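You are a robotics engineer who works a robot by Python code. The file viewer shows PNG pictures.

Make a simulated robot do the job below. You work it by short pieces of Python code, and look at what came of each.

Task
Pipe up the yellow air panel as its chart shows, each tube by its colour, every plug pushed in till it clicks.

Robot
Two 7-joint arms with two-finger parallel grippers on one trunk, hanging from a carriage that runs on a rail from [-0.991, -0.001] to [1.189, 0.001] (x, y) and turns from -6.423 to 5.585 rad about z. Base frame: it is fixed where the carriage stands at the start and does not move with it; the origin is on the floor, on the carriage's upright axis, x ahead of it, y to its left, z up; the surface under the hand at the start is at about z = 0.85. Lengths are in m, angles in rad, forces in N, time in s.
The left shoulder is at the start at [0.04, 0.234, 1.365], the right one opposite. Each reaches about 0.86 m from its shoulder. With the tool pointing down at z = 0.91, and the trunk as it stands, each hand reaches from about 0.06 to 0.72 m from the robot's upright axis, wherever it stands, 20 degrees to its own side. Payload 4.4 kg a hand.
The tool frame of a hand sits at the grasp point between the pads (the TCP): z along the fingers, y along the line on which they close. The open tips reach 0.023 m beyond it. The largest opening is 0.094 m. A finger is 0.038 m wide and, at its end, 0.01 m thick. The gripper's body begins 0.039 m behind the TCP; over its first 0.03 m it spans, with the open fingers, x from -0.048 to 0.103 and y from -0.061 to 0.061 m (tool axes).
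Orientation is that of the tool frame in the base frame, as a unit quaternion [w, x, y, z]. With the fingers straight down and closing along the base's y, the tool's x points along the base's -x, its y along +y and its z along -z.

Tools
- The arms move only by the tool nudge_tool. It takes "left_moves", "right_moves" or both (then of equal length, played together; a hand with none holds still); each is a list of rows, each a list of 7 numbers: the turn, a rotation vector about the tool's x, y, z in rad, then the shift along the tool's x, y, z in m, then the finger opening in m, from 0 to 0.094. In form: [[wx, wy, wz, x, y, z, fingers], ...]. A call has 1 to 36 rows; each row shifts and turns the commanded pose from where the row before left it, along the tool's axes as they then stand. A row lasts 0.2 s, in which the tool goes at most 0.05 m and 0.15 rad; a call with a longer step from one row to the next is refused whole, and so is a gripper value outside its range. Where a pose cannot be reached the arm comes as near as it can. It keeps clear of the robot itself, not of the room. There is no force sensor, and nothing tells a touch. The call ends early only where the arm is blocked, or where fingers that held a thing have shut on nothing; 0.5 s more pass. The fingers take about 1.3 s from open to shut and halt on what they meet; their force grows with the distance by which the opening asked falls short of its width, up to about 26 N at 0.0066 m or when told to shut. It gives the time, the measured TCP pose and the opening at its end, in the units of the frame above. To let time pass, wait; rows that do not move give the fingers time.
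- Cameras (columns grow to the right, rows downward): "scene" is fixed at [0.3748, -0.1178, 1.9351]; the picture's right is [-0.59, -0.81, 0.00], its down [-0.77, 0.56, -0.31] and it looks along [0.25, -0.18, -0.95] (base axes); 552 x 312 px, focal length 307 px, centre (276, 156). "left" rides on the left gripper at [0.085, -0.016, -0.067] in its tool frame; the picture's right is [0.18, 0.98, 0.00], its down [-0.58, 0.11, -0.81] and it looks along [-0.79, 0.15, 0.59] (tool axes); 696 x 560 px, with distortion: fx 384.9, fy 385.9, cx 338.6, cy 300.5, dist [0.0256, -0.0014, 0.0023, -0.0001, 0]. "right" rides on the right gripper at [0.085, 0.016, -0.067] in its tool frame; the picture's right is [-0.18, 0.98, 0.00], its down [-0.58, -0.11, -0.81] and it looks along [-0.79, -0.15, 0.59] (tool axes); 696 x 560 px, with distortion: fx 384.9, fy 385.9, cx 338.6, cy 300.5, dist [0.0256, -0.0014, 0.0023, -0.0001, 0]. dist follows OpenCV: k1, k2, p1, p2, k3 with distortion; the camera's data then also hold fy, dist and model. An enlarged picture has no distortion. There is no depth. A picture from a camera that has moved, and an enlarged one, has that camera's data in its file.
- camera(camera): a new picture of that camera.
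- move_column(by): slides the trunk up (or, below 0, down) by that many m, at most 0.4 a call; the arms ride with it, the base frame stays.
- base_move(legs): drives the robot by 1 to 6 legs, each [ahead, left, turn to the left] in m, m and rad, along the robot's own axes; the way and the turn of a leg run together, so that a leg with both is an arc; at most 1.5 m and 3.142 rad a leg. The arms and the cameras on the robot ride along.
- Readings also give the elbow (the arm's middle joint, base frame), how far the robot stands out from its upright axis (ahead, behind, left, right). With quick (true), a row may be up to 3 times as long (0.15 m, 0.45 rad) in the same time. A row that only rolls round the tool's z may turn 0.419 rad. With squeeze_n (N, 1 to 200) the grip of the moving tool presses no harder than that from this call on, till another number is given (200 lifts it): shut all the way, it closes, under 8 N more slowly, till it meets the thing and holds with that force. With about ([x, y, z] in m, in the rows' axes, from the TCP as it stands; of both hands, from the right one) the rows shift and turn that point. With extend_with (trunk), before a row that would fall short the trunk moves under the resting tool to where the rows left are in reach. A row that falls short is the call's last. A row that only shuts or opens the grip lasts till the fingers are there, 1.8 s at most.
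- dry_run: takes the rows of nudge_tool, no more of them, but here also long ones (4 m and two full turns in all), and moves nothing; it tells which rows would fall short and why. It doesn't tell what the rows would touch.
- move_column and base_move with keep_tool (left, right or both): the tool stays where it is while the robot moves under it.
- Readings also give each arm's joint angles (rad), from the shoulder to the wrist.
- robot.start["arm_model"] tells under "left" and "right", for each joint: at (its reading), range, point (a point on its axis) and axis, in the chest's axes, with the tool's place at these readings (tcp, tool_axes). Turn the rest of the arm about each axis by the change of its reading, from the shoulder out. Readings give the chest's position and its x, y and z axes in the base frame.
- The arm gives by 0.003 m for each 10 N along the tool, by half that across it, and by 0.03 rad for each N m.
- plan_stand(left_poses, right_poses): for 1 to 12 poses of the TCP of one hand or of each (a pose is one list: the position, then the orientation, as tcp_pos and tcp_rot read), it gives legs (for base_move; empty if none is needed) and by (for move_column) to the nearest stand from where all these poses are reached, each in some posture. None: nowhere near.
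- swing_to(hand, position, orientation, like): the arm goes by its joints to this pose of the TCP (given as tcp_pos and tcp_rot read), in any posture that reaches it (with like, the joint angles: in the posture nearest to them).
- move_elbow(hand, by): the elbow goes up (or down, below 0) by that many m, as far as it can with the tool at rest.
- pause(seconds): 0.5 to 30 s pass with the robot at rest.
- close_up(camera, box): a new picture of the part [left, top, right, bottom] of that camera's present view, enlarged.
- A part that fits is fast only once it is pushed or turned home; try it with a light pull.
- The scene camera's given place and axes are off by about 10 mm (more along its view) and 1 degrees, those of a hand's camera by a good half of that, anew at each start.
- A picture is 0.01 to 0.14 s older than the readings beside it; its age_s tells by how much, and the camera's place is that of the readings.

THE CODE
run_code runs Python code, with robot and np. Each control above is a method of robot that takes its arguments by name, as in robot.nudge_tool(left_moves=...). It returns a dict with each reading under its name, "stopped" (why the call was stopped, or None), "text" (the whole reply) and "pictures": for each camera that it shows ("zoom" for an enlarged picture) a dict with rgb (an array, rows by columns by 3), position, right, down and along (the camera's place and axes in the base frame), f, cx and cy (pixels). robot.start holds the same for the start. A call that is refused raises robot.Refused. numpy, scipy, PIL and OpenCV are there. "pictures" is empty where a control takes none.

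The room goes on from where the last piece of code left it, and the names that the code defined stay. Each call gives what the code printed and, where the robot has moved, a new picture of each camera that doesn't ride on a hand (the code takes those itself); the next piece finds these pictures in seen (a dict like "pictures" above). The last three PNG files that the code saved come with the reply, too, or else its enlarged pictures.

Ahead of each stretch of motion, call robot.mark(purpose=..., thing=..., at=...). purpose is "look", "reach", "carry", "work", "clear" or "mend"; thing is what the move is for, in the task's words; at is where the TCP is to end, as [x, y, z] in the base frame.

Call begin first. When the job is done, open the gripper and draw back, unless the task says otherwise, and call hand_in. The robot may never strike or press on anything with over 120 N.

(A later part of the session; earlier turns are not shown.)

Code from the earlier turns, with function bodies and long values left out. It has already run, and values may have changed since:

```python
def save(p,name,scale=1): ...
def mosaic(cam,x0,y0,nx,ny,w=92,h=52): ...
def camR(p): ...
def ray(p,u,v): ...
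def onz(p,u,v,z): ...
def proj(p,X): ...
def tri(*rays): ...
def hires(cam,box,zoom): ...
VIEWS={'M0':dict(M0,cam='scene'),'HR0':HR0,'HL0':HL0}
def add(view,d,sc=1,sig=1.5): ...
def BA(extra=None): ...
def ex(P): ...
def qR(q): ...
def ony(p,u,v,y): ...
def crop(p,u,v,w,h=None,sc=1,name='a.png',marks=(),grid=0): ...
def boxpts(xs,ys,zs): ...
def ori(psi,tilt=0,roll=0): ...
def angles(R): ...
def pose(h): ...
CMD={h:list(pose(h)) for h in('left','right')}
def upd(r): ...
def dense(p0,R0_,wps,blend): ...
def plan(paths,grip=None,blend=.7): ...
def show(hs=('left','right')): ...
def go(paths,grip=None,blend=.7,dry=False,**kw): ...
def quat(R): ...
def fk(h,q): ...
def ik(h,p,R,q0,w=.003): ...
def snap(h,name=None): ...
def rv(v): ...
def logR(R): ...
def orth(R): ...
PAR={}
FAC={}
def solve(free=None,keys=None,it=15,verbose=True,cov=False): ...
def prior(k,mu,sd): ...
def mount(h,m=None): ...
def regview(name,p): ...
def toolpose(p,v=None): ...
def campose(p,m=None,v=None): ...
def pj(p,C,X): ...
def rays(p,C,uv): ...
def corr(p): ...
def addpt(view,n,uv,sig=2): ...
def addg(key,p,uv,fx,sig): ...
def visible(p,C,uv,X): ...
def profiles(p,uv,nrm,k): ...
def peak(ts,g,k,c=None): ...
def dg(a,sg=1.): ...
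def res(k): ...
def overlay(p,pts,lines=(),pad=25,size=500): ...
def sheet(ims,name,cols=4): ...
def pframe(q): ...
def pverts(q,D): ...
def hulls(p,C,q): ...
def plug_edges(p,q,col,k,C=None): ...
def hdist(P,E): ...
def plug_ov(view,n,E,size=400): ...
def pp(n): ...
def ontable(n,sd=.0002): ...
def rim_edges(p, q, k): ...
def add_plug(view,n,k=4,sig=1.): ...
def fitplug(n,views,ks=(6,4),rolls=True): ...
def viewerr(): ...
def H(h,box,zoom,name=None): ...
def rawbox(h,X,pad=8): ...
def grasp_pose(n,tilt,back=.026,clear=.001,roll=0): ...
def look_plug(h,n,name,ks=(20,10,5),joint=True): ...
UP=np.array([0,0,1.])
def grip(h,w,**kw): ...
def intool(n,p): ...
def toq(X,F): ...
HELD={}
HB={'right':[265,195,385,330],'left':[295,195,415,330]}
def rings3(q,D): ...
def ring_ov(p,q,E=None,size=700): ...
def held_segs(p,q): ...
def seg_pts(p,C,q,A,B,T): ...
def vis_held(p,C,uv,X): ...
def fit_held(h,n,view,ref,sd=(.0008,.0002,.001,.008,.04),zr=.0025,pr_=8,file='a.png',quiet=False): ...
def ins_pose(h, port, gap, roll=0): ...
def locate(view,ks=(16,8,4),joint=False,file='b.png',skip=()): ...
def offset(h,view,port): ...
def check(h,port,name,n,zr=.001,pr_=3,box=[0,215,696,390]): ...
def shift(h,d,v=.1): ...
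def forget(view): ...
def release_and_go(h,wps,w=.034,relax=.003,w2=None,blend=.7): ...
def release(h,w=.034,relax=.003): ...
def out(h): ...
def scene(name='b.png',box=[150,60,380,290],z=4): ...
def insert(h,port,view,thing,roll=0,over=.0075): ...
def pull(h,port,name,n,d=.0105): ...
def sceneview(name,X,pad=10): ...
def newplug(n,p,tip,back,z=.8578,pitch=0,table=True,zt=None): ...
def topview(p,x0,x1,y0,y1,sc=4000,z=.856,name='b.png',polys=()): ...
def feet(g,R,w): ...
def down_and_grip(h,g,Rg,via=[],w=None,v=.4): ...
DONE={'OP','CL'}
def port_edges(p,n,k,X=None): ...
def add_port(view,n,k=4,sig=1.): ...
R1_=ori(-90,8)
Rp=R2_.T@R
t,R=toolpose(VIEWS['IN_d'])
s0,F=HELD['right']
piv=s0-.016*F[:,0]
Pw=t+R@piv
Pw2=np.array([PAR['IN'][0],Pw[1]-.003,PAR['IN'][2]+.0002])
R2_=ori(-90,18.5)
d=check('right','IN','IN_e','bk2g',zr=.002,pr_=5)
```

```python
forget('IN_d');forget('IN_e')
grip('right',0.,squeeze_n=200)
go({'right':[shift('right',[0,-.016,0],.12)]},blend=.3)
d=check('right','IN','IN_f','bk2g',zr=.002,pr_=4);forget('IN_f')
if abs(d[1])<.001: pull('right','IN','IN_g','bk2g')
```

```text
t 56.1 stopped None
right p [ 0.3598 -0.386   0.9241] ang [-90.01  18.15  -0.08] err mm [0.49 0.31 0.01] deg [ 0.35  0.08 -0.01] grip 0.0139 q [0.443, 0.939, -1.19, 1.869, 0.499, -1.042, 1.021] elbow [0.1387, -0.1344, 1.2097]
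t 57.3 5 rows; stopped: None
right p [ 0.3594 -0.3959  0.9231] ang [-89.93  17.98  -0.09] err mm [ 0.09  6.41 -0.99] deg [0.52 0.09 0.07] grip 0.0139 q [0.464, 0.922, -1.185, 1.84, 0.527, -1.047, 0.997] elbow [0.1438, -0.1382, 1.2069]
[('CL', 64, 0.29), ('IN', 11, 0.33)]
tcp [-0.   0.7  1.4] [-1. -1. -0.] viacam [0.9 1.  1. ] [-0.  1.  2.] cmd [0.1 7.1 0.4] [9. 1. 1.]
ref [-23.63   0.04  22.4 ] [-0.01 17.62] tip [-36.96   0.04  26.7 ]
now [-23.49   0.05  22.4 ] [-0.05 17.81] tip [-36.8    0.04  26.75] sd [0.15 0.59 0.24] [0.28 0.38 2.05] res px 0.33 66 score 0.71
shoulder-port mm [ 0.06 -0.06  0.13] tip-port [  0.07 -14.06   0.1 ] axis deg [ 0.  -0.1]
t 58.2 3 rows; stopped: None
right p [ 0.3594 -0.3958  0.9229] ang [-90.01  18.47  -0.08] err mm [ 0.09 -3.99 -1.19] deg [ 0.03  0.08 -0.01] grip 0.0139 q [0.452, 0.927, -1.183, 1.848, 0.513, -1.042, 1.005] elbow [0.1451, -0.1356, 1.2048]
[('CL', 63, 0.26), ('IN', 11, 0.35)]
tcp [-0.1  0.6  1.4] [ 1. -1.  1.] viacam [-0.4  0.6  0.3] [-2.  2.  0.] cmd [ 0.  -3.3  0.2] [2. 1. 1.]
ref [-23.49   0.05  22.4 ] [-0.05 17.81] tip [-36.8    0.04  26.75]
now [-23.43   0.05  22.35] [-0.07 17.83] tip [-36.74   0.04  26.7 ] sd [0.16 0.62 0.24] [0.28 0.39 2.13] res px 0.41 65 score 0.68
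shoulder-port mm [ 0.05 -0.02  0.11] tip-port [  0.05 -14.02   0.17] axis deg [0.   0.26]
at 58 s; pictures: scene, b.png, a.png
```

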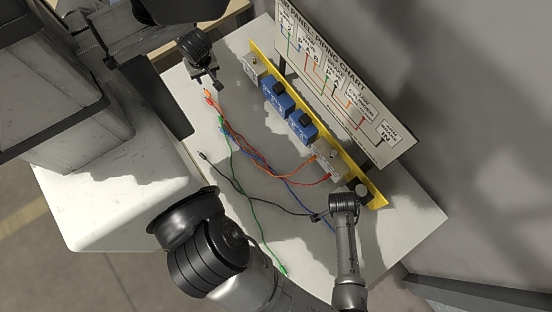

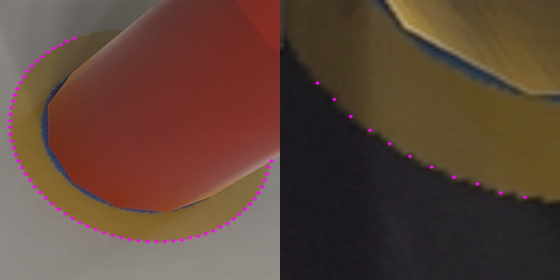

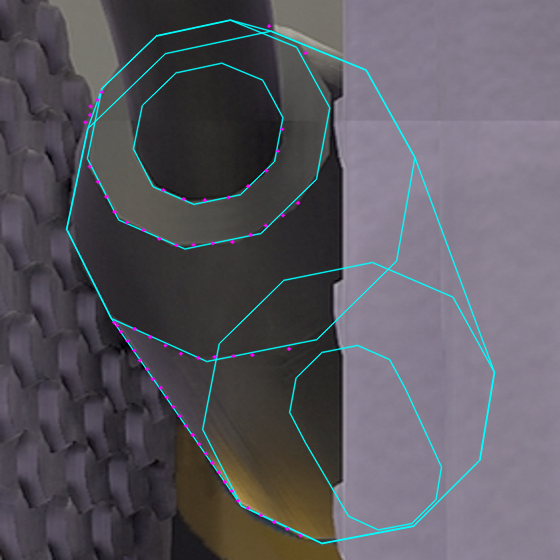

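```python
DONE.add('IN')
robot.mark(purpose='clear',thing='black tube plug',at=[.35,-.31,1.01])
release('right')
go({'right':[out('right'),([.35,-.31,1.01],ori(-90,5))]})
# refresh the far plugs with the left view free
for k in (5,3):
    for n in['or1b','red1b']:
        for v in['S3','HL3']: add_plug(v,n,k)
    solve(['or1b','red1b',VIEWS['HL3']['vk']],verbose=False)
pp('or1b');pp('red1b')
g,Rg=grasp_pose('or1b',4,.025)
robot.mark(purpose='reach',thing='orange tube plug',at=g.tolist())
go({'left':[(g+[.027,0,.025],Rg)]},{'left':.021})
p=H('left',[270,60,480,260],4,'or1_h');snap('left');
```

```text
released None 0.0337
t 60.9 7 rows; stopped: None
right p [ 0.3496 -0.3112  1.0098] ang [-90.09   5.02  -0.16] err mm [-0.4 -1.2 -0.2] deg [-0.02  0.16 -0.09] grip 0.0337 q [0.483, 1.134, -1.173, 2.194, 0.784, -1.29, 1.033] elbow [0.0999, -0.1121, 1.2652]
or1b [ 1.023  -0.2569  0.8578] [  0.3   0.2 -12.6]
red1b [ 0.9871 -0.2405  0.8578] [  7.2   0.1 -20.6]
t 62.8 8 rows; stopped: None
left p [ 1.0224 -0.2574  0.9012] ang [0.46 4.13 0.1 ] err mm [-1.26 -0.39  0.48] deg [ 0.1  -0.13  0.16] grip 0.0205 q [0.515, 1.19, -1.578, 1.998, 0.627, -0.991, 2.777] elbow [1.2284, -0.1458, 1.2797]
left cam in tool [ 0.0841 -0.017  -0.0678] [-0.7797 -0.6489  1.2778]
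at 63 s; pictures: scene, left.png
```

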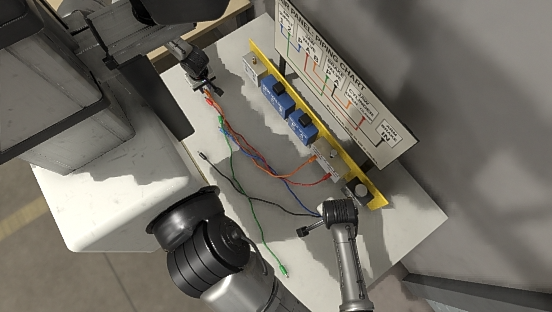

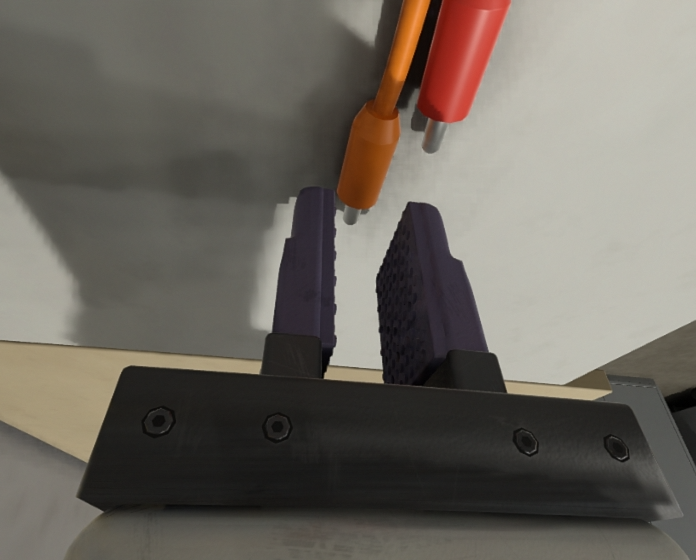

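```python
p=H('left',[320,0,530,240],4,'or1_h')
for k in(20,10,5):
    for n in['or1b','red1b']: add_plug('or1_h',n,k,1.5)
    solve([p['vk']],verbose=False)
for n in['or1b','red1b']: fitplug(n,['S3','HL3','or1_h'],(4,))
solve(it=6)
ims=[plug_ov(v,n,add_plug(v,n,4,1.5)) for n in['or1b','red1b'] for v in['S3','or1_h']];sheet(ims,'a.png')
pp('or1b');pp('red1b');t,R=toolpose(p);print(t,*[f"{k} {((t-p[k][0])*1e3).round(1)} {(logR(R@p[k][1].T)*1e3).round(0)}" for k in('tcp','viacam','cmd')])
for k in['mleft','mright','line','table']: print(k,(PAR[k]*1e3).round(2))
print(grasp_pose('or1b',4,.025)[0])
```

```text
cost 349.4 n 293
or1b [ 1.0231 -0.2571  0.8578] [  0.4  -0.  -14. ]
red1b [ 0.9871 -0.2407  0.8579] [ 7.  -0.3 -6.5]
[ 1.0229 -0.2569  0.9002] tcp [ 0.5  0.5 -1. ] [ 0. -2. -1.] viacam [-0.7  0.2 -0.2] [0. 0. 3.] cmd [-0.8  0.1 -0.5] [ 2. -4.  1.]
mleft [-5.58 -3.55  3.34  3.44 -5.66  0.66]
mright [ 4.52 -4.97  4.32  6.02  4.71 -0.67]
line [-424.4   910.35    0.13  359.34]
table [850.5]
[ 0.9968 -0.2572  0.8758]
at 63 s; pictures: a.png
```

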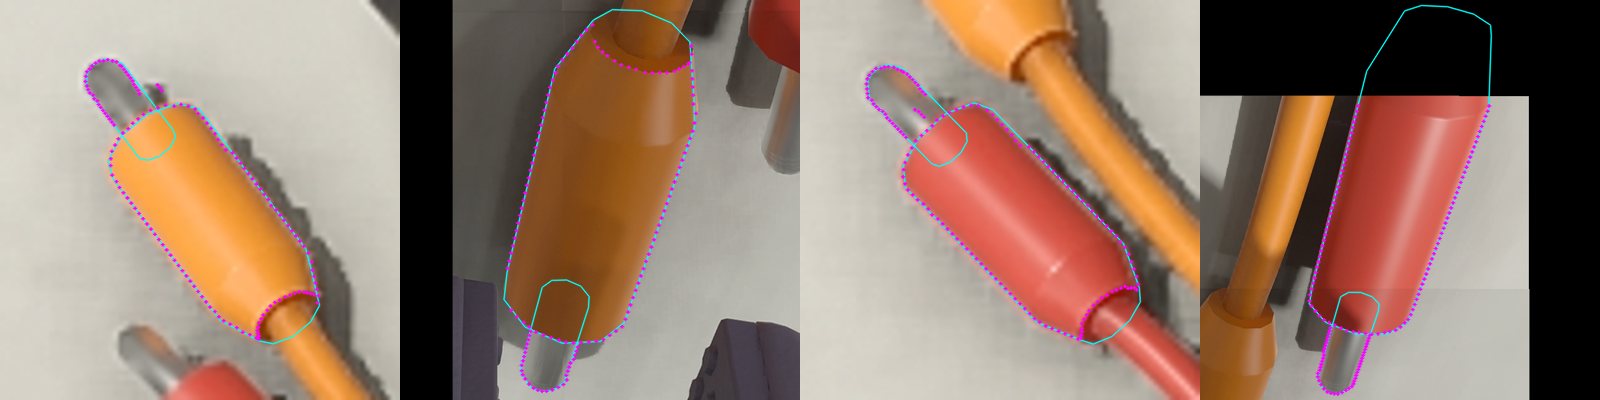

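```python
CMD['left']=[t,R];g,Rg=grasp_pose('or1b',4,.025)
down_and_grip('left',g,Rg,via=[(g+[.029,0,.0005],Rg,.35)],v=.22)
p=H('left',HB['left'],4,'or1_g');ref=intool('or1b',p)
fit_held('left','or1g','or1_g',ref);snap('left');
```

```text
t 65.1 stopped None
left p [ 0.9985 -0.2577  0.8752] ang [ 0.34  3.9  -0.24] err mm [ 1.68 -0.46 -0.57] deg [-0.24  0.1  -0.07] grip 0.0136 q [0.48, 1.101, -1.566, 1.941, 0.581, -1.004, 2.812] elbow [1.213, -0.1528, 1.2512]
ref [-23.11   0.49  18.71] [0.1 3.9] tip [-37.08   0.51  19.66]
now [-22.61  -0.03  19.49] [-0.09  4.11] tip [-36.57  -0.05  20.49] sd [0.49 0.15 0.36] [0.26 0.57 2.  ] res px 0.86 80 score 0.68
left cam in tool [ 0.0845 -0.0174 -0.068 ] [-0.7797 -0.6459  1.2758]
at 65 s; pictures: scene, a.png, left.png
```

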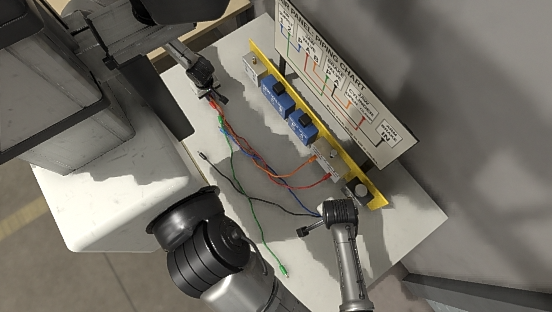

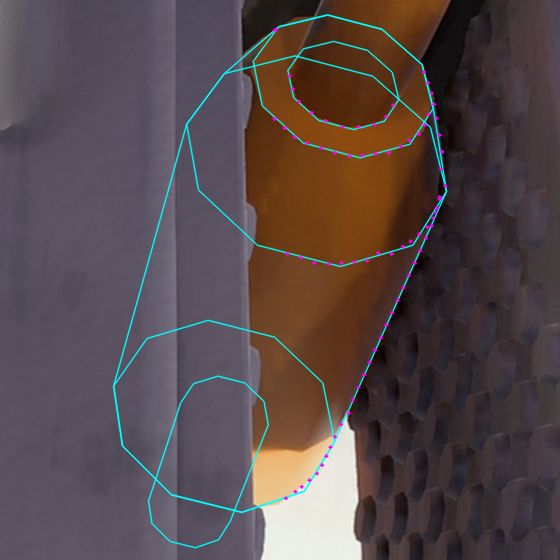

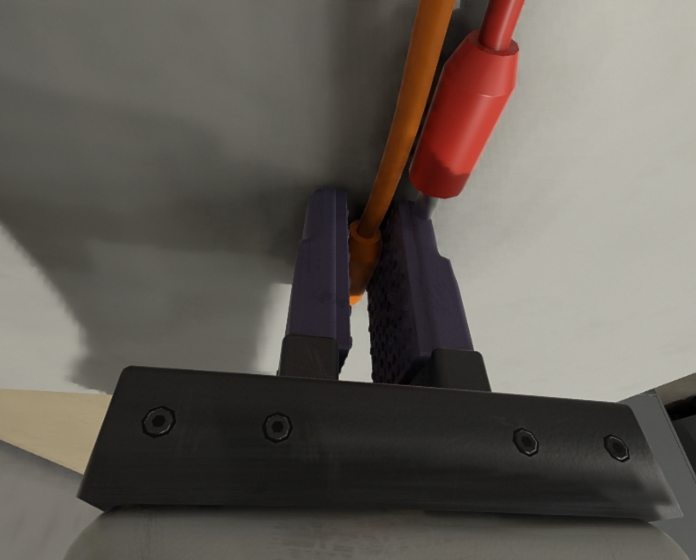

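```python
pi_,Ri=ins_pose('left','jB',.022)
robot.mark(purpose='carry',thing='orange tube plug to JAW VALVE B',at=pi_.tolist())
go({'left':[(g+[.002,-.012,.05],ori(-6,4),.5),([.90,-.33,.94],ori(-55,4),.8),(pi_+[0,.025,.002],Ri,.7),(pi_,Ri,.35)]})
check('left','jB','jB_a','or1g',zr=.002,pr_=6);snap('left');
```

```text
t 69.1 19 rows; stopped: None
left p [ 0.7552 -0.3789  0.9295] ang [-89.85   3.81  -0.25] err mm [ 0.83 -0.46  1.33] deg [0.31 0.25 0.15] grip 0.0136 q [0.927, 0.543, -1.775, 1.812, 0.796, -1.225, 1.524] elbow [1.0569, -0.3194, 1.2174]
[('s2', 148, 0.18), ('jP', 192, 0.28), ('jB', 13, 1.15), ('bP', 192, 0.41), ('bA', 89, 0.28)]
tcp [-0.7  0.6  0.7] [-1.  2.  3.] viacam [-0.5  2.8  0.5] [-0.  2.  4.] cmd [0.1 0.2 2. ] [4. 6. 5.]
ref [-22.61  -0.03  19.49] [-0.09  4.11] tip [-36.57  -0.05  20.49]
now [-22.83  -0.03  19.52] [0.01 3.78] tip [-36.8   -0.03  20.44] sd [0.16 0.53 0.36] [0.28 0.53 2.4 ] res px 0.36 66 score 0.77
shoulder-port mm [ 0.16 22.04  1.88] tip-port [0.23 8.04 1.9 ] axis deg [0.32 0.08]
left cam in tool [ 0.0829 -0.0178 -0.0688] [-0.7794 -0.6471  1.2755]
at 69 s; pictures: scene, b.png, a.png, left.png
```

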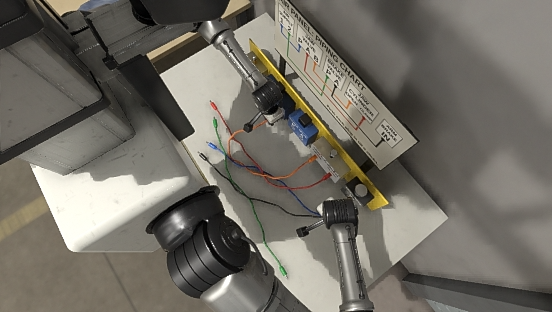

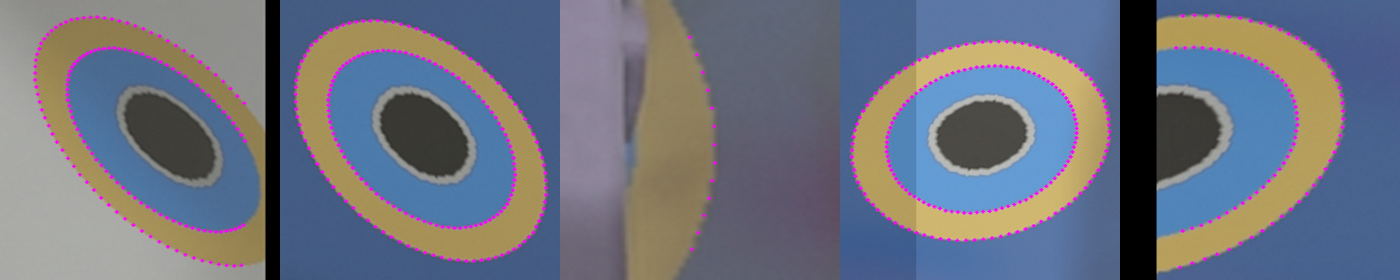

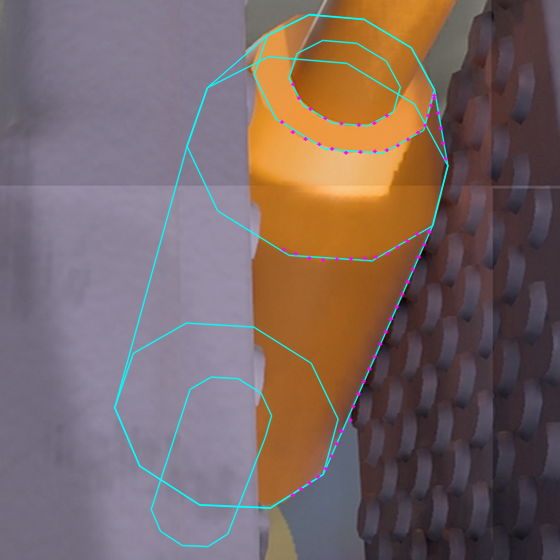

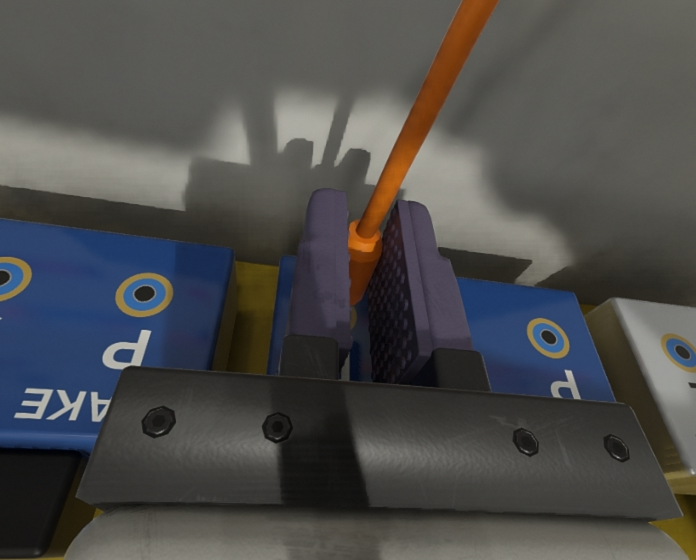

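```python
solve(it=6)
for k in['mleft','mright','line','table']: print(k,(PAR[k]*1e3).round(2))
locate('jB_a',(4,));fit_held('left','or1g','jB_a',HELD['left'],file=None,zr=.001,pr_=2);d=offset('left','jB_a','jB')
assert abs(d[0])<.001 and .001<d[2]<.003
insert('left','jB','jB_a','orange tube plug into JAW VALVE B')
d=check('left','jB','jB_b','or1g',zr=.003,pr_=5);forget('jB_b')
if abs(d[1])<.001: pull('left','jB','jB_c','or1g')
S4=regview('S4',scene('c.png',[170,75,330,230],6))
```

```text
cost 359.0 n 305
mleft [-4.9  -3.85  2.93  3.62 -5.7   0.52]
mright [ 4.46 -4.85  4.84  6.12  4.77 -0.8 ]
line [-424.64  910.36   -0.68  359.36]
table [850.53]
[('s2', 148, 0.24), ('jP', 192, 0.25), ('jB', 12, 0.25), ('bP', 192, 0.25), ('bA', 89, 0.25)]
tcp [-0.5  0.1  0.5] [-1.  2.  1.] viacam [-0.3  2.3  0.4] [-0.  1.  3.] cmd [ 0.4 -0.3  1.9] [5. 6. 4.]
ref [-22.83  -0.03  19.52] [0.01 3.78] tip [-36.8   -0.03  20.44]
now [-22.95  -0.02  19.57] [-0.01  3.66] tip [-36.92  -0.02  20.47] sd [0.16 0.52 0.35] [0.27 0.53 2.34] res px 0.28 67 score 0.8
shoulder-port mm [ 0.38 21.72  1.68] tip-port [0.43 7.72 1.72] axis deg [0.2  0.17]
t 71.4 8 rows; stopped: None
left p [ 0.7543 -0.399   0.9288] ang [-90.32   3.65   0.09] err mm [-0.04  9.04  0.37] deg [ 0.02 -0.09 -0.32] grip 0.0136 q [0.944, 0.524, -1.758, 1.742, 0.841, -1.21, 1.456] elbow [1.0468, -0.327, 1.2214]
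[('jP', 192, 0.25), ('jA', 101, 0.24), ('bP', 192, 0.27)]
tcp [ 0.3 -1.5 -0.1] [0. 1. 0.] viacam [-0.9  1.7  0.5] [-0.  1. -1.] cmd [0.3 7.6 0.3] [ 0. -0. -5.]
ref [-22.95  -0.02  19.57] [-0.01  3.66] tip [-36.92  -0.02  20.47]
now [-22.98  -0.01  19.61] [0.02 3.74] tip [-36.95  -0.01  20.53] sd [0.15 0.52 0.35] [0.27 0.52 2.42] res px 0.27 67 score 0.81
shoulder-port mm [0.17 0.05 0.23] tip-port [  0.1  -13.95   0.21] axis deg [-0.28 -0.1 ]
t 72.3 3 rows; stopped: None
left p [ 0.7543 -0.3988  0.9284] ang [-90.32   4.21   0.01] err mm [-0.04 -1.26 -0.03] deg [-0.55 -0.01 -0.32] grip 0.0136 q [0.953, 0.527, -1.778, 1.756, 0.827, -1.203, 1.478] elbow [1.0483, -0.3287, 1.2226]
[('jP', 192, 0.25), ('jA', 101, 0.24), ('bP', 192, 0.27)]
tcp [ 0.4 -1.4 -0. ] [-2.  1. -0.] viacam [-1.7  2.1 -0.4] [ 2.  1. -0.] cmd [ 0.4 -2.7 -0. ] [-11.   0.  -6.]
ref [-22.98  -0.01  19.61] [0.02 3.74] tip [-36.95  -0.01  20.53]
now [-23.02  -0.01  19.62] [0.04 3.7 ] tip [-36.99  -0.    20.52] sd [0.15 0.52 0.35] [0.27 0.52 2.43] res px 0.26 67 score 0.8
shoulder-port mm [0.21 0.06 0.19] tip-port [  0.14 -13.93   0.34] axis deg [-0.3   0.61]
at 72 s; pictures: scene, b.png, a.png, c.png
```

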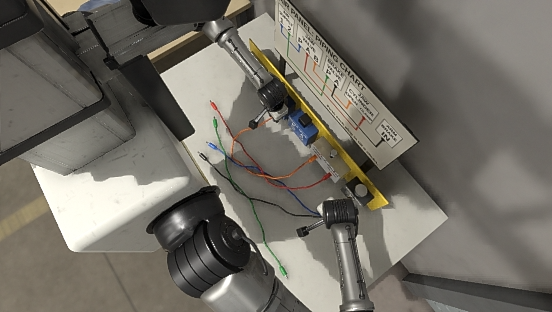

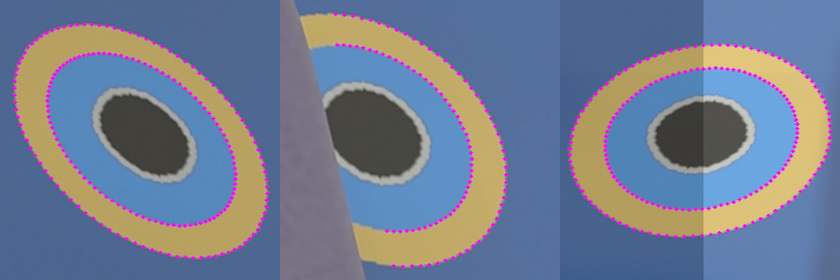

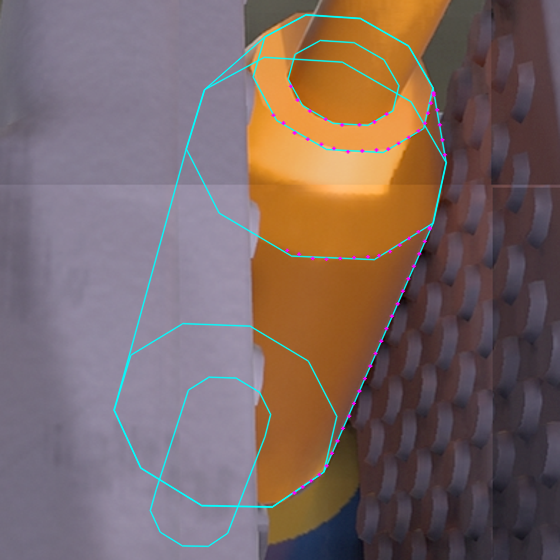

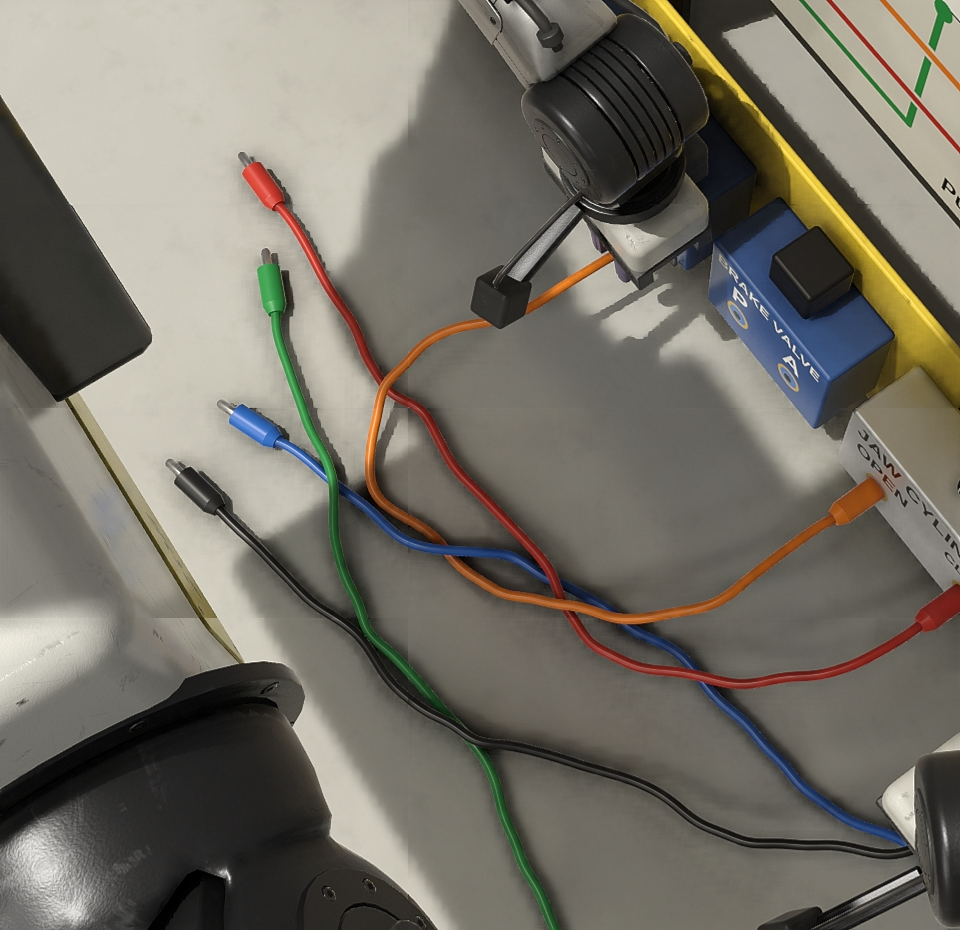

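```python
DONE.add('jB')
newplug('red1c',S4,(241,154),(280,207));newplug('gr1c',S4,(266,250),(274,313));newplug('bl1c',S4,(219,402),(278,440));newplug('bk1c',S4,(169,461),(219,510))
def flat(n,sd=.03): FAC['flat',n]=([n],lambda q:q[4:5]/sd,2)
ims=[]
for n in['red1c','gr1c','bl1c','bk1c']:
    flat(n);Es,sd=fitplug(n,['S4'],(5,3),rolls=False);pp(n);ims.append(plug_ov('S4',n,Es[0],300))
sheet(ims,'a.png')
g,Rg=grasp_pose('red1c',8.5,.034,.0007)
topview(S4,.72,1.0,-.29,-.08,polys=feet(g,Rg,.022)+feet(*grasp_pose('bk1c',4),.024))
```

```text
red1c [ 0.9621 -0.2474  0.8578] [-0.7 -0.2 11.6]
gr1c [ 0.8967 -0.2179  0.8578] [-23.7  -1.    1.9]
bl1c [ 0.8259 -0.1483  0.8578] [19.9 -0.1  5.9]
bk1c [ 0.8113 -0.0999  0.8578] [ 10.4  -0.3 -21.2]
at 72 s; pictures: a.png, b.png
```

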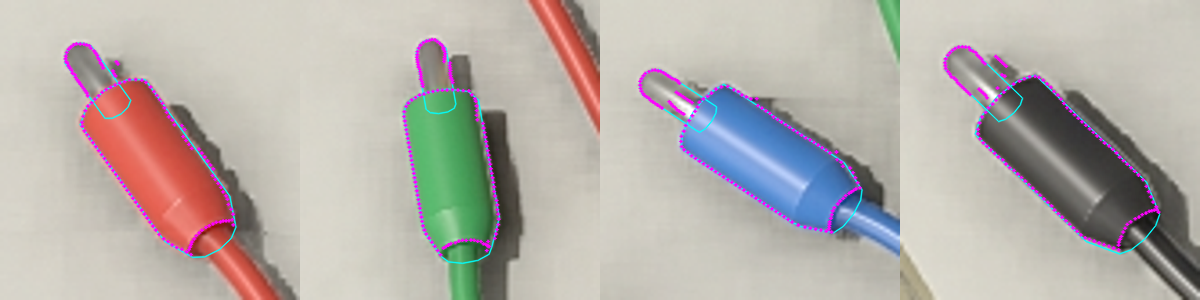

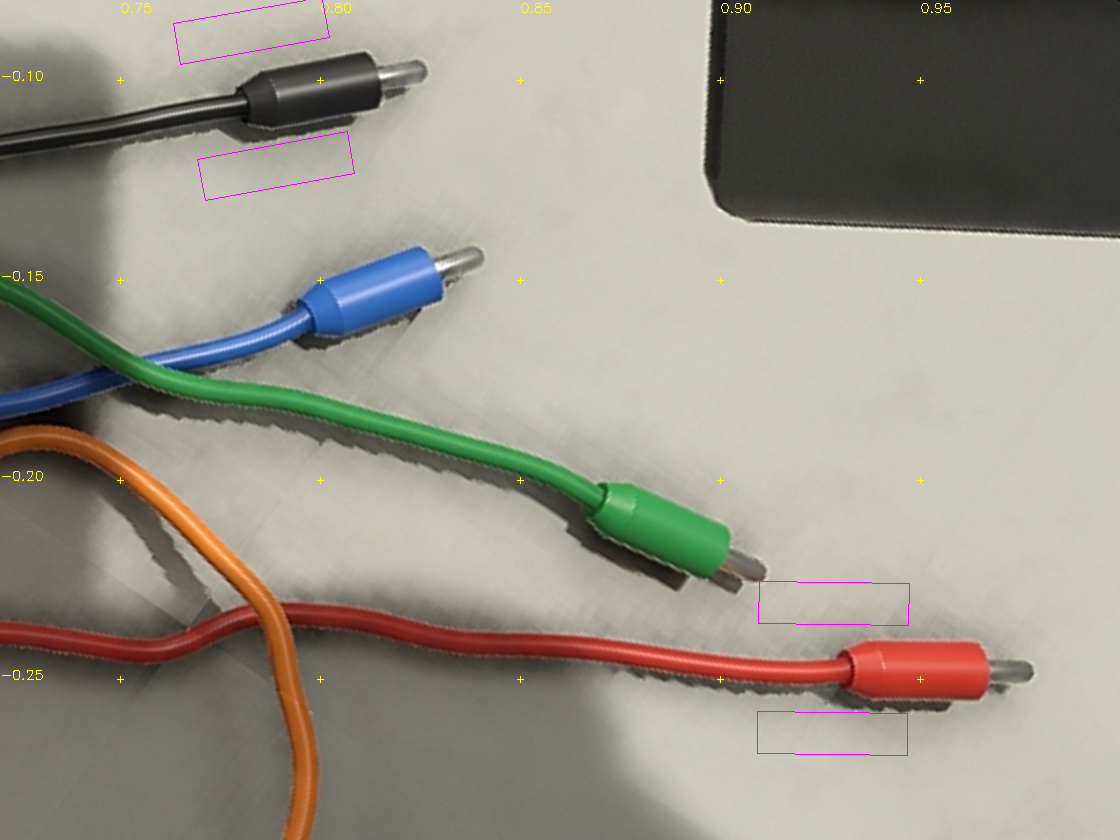

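```python
def look_plug(h,n,name,ks=(20,10,5),joint=True):
    p=H(h,rawbox(h,pverts(PAR[n],PAR['dims']),14),5,name)
    others=[k[1] for k in FAC if k[0]=='plug' and k[2]==n]
    for k in ks: add_plug(name,n,k,1.5);solve([p['vk']]+([n] if k<15 else []),it=6,verbose=False)
    fitplug(n,others+[name],(4,))
    solve(None if joint else [n,p['vk']],it=6);E=add_plug(name,n,4,1.5)
    sheet([plug_ov(name,n,E,500)],'a.png');pp(n)
    t,R=toolpose(p);print(*[f"{k} {((t-p[k][0])*1e3).round(1)} {(logR(R@p[k][1].T)*1e3).round(0)}" for k in('tcp','viacam','cmd')])
    CMD[h]=[t,R];return p
robot.mark(purpose='clear',thing='orange tube plug',at=(CMD['left'][0]+[0,-.003,0]).tolist())
release('left')
robot.mark(purpose='reach',thing='red tube plug',at=g.tolist())
go({'left':[out('left'),([.84,-.32,.965],ori(-50,6)),(g+.06*UP,Rg),(g+.025*UP,Rg,.6)]},{'left':lambda s_:.034 if s_<.4 else .024})
look_plug('left','red1c','red1_h');snap('left');
```

```text
released None 0.0335
t 77.7 18 rows; stopped: None
left p [ 0.9255 -0.2487  0.9007] ang [-1.05  8.61 -0.27] err mm [ 0.58 -1.68 -1.09] deg [-0.27 -0.1  -0.4 ] grip 0.0235 q [0.358, 0.955, -1.398, 2.066, 0.483, -1.354, 2.862] elbow [1.18, -0.1491, 1.2021]
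cost 399.1 n 335
red1c [ 0.9619 -0.2476  0.8579] [-0.7  0.1 24.1]
tcp [ 0.7 -0.1  0.3] [-0. -2. -1.] viacam [ 0.4  0.3 -0.1] [0. 1. 1.] cmd [ 1.3 -1.7 -0.8] [-5. -3. -8.]
left cam in tool [ 0.0848 -0.0179 -0.0689] [-0.7806 -0.6485  1.2747]
at 78 s; pictures: scene, a.png, left.png
```

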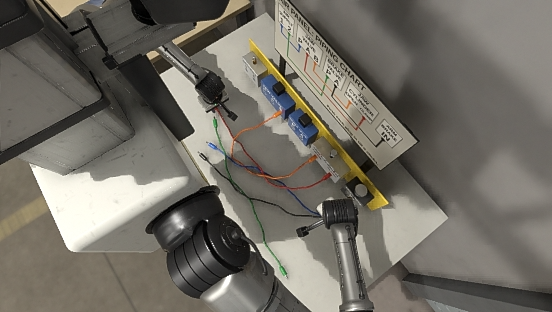

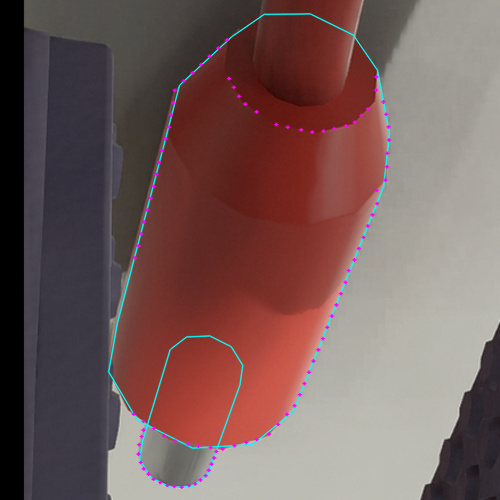

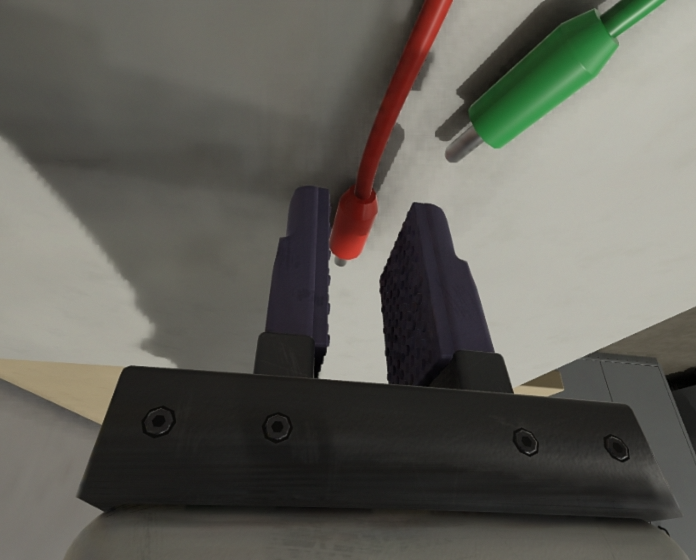

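```python
g,Rg=grasp_pose('red1c',8.5,.034,.0007)
down_and_grip('left',g+[0,-.0003,0],Rg,w=.020,v=.25)
p=H('left',HB['left'],4,'red1_g');ref=intool('red1c',p)
fit_held('left','red1g','red1_g',ref)
def reachin(h):
    s0,F=HELD[h];u=F[:,0];return [round(1e3*float((np.array([-.048,0,z])-s0)@u),1) for z in(-.039,-.045)]
print(reachin('left'))
```

```text
t 79.5 stopped None
left p [ 0.925  -0.2467  0.8778] ang [-0.46  8.49  0.03] err mm [0.26 0.73 1.05] deg [0.03 0.01 0.2 ] grip 0.0134 q [0.284, 0.916, -1.333, 1.991, 0.459, -1.325, 2.822] elbow [1.1729, -0.1384, 1.1826]
ref [-33.3   -0.69  24.2 ] [-0.09  8.34] tip [-47.15  -0.71  26.24]
now [-33.24   0.01  24.1 ] [0.  7.4] tip [-47.12   0.01  25.9 ] sd [0.62 0.15 0.42] [0.33 0.77 2.41] res px 0.55 59 score 0.78
[6.5, 5.7]
at 80 s; pictures: scene, a.png
```

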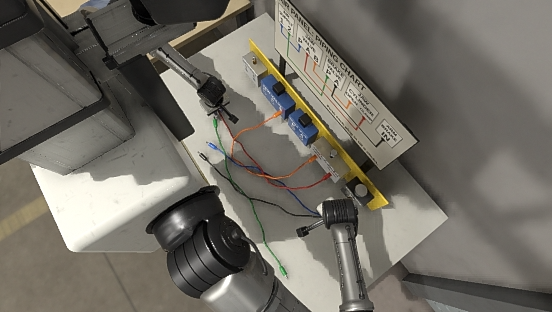

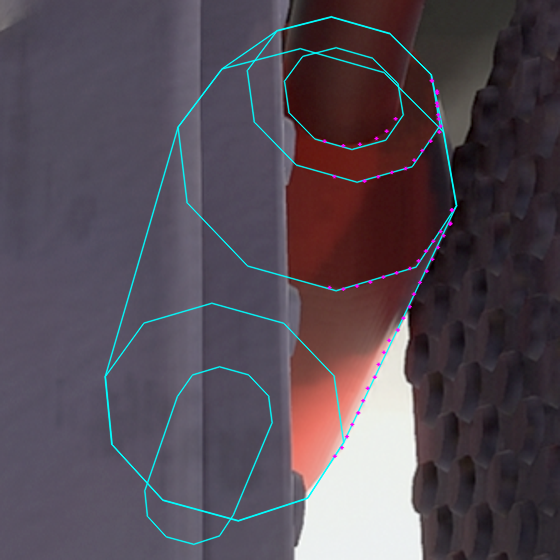

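```python
pi_,Ri=ins_pose('left','jA',.022)
robot.mark(purpose='carry',thing='red tube plug to JAW VALVE A',at=pi_.tolist())
go({'left':[(g+[0,-.012,.045],ori(-6,8),.45),([.875,-.32,.94],ori(-55,8),.8),(pi_+[0,.022,.001],Ri,.7),(pi_,Ri,.35)]})
check('left','jA','jA_a','red1g',zr=.003,pr_=8);snap('left');
```

```text
t 83.4 18 rows; stopped: None
left p [ 0.8057 -0.3652  0.9307] ang [-89.94   7.54  -0.25] err mm [1.39 1.51 0.79] deg [-0.12  0.25  0.07] grip 0.0134 q [0.747, 0.695, -1.592, 1.918, 0.632, -1.281, 1.428] elbow [1.1028, -0.2646, 1.1975]
[('s1', 192, 0.2), ('s2', 192, 0.24), ('jB', 60, 0.23), ('bP', 135, 0.27)]
tcp [-0.5 -1.1  0.5] [ 0. -2.  2.] viacam [-1.2  2.1  2.1] [-1. -1.  1.] cmd [0.9 0.4 1.3] [-2.  2.  4.]
ref [-33.24   0.01  24.1 ] [0.  7.4] tip [-47.12   0.01  25.9 ]
now [-33.16   0.02  23.93] [0.15 7.15] tip [-47.05   0.06  25.68] sd [0.16 0.61 0.41] [0.32 0.75 2.65] res px 0.42 58 score 0.8
shoulder-port mm [ 0.96 22.48  1.49] tip-port [1.04 8.48 1.58] axis deg [0.35 0.37]
left cam in tool [ 0.082  -0.0172 -0.0669] [-0.7803 -0.6433  1.2745]
at 83 s; pictures: scene, b.png, a.png, left.png
```

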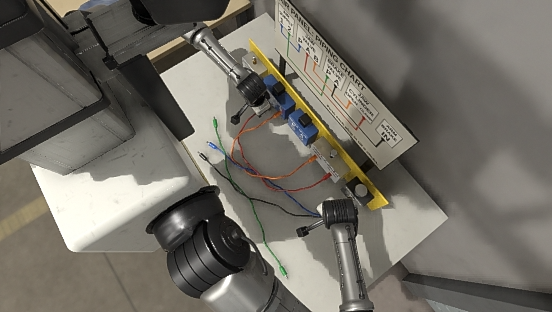

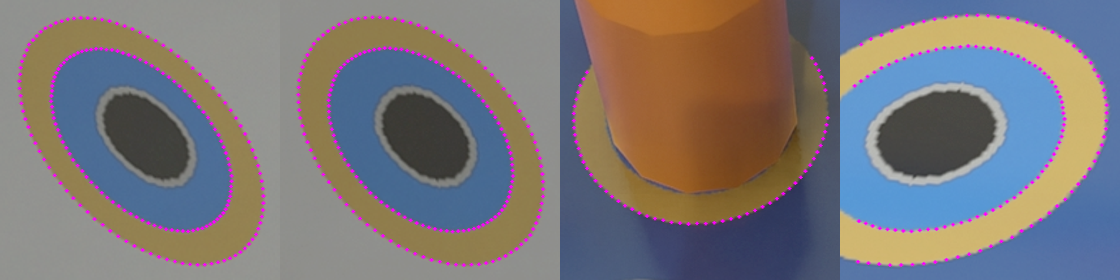

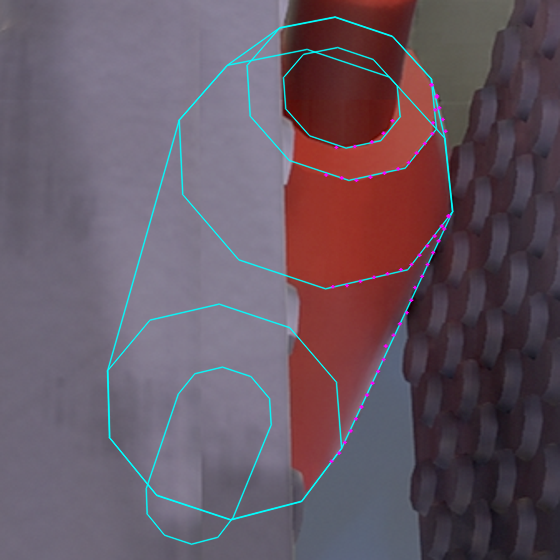

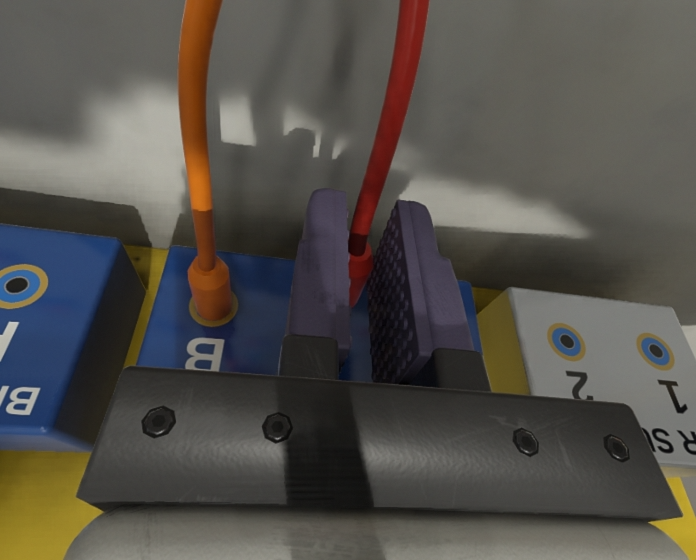

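```python
def drawbox(p,lo,hi,size=500):
    B=boxpts([lo[0],hi[0]],[lo[1],hi[1]],[lo[2],hi[2]]);U=pj(p,campose(p),B)
    return overlay(p,[U[:1]],[U[[0,1,3,2]],U[[4,5,7,6]],U[[0,1,5,4]],U[[2,3,7,6]]],size=size)
xc=PAR['bA'][0]+.025
ims=[drawbox(VIEWS[v],[xc-.019,-.4685,.9655],[xc+.019,-.4305,.9975]) for v in['HR0','HR1','M0']]
xc=PAR['jA'][0];ims.append(drawbox(VIEWS['M0'],[xc-.019,-.4685,.9655],[xc+.019,-.4305,.9975]))
sheet([(255*(i/255)**.7).astype(np.uint8) for i in ims],'a.png');print(reachin('left'))
th=np.linspace(0,6.28,40);p=VIEWS['HR2']
sheet([overlay(p,[np.array([[1551,833.]])],[pj(p,campose(p),np.c_[.3594+.02*np.cos(th),-.4495+.02*np.sin(th),0*th+z]) for z in(.9655,.9775)])],'b.png')
```

```text
[6.9, 6.1]
at 83 s; pictures: a.png, b.png
```

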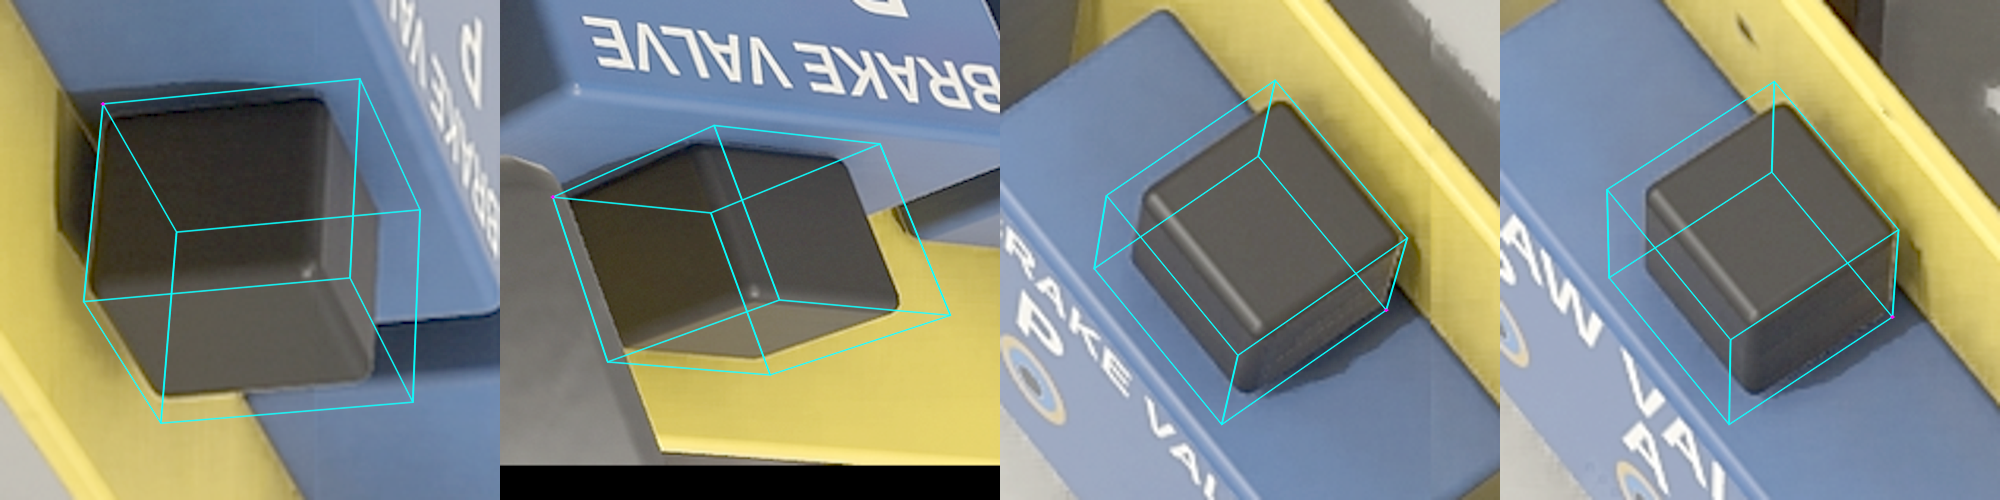

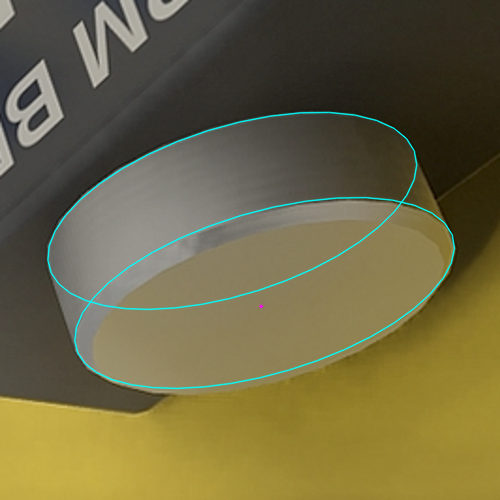

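```python
insert('left','jA','jA_a','red tube plug into JAW VALVE A')
d=check('left','jA','jA_b','red1g',zr=.003,pr_=6);forget('jA_b')
if abs(d[1])<.001: pull('left','jA','jA_c','red1g',.011)
S5=regview('S5',scene('c.png',[170,75,330,290],6))
```

```text
t 85.6 9 rows; stopped: None
left p [ 0.8055 -0.3856  0.9279] ang [-90.07   6.     0.17] err mm [ 1.2  10.79 -2.02] deg [ 1.17 -0.17 -0.07] grip 0.0134 q [0.787, 0.668, -1.592, 1.843, 0.707, -1.26, 1.374] elbow [1.0955, -0.2776, 1.2055]
[('s1', 88, 0.19), ('s2', 192, 0.25), ('jP', 19, 0.21), ('jA', 18, 0.59), ('jB', 62, 0.26)]
tcp [-1.2  0.1  0.4] [ 1. -1.  1.] viacam [-1.4  2.9  0.8] [-0. -1.  1.] cmd [-0.  10.9 -1.6] [21. -3.  0.]
ref [-33.16   0.02  23.93] [0.15 7.15] tip [-47.05   0.06  25.68]
now [-32.75   0.16  22.82] [0.15 3.38] tip [-46.73   0.2   23.65] sd [0.16 0.59 0.43] [0.32 0.78 2.62] res px 0.74 60 score 0.82
shoulder-port mm [ 0.16  4.37 -1.3 ] tip-port [ 0.2  -9.62 -0.68] axis deg [0.15 2.56]
at 86 s; pictures: scene, b.png, a.png, c.png
```

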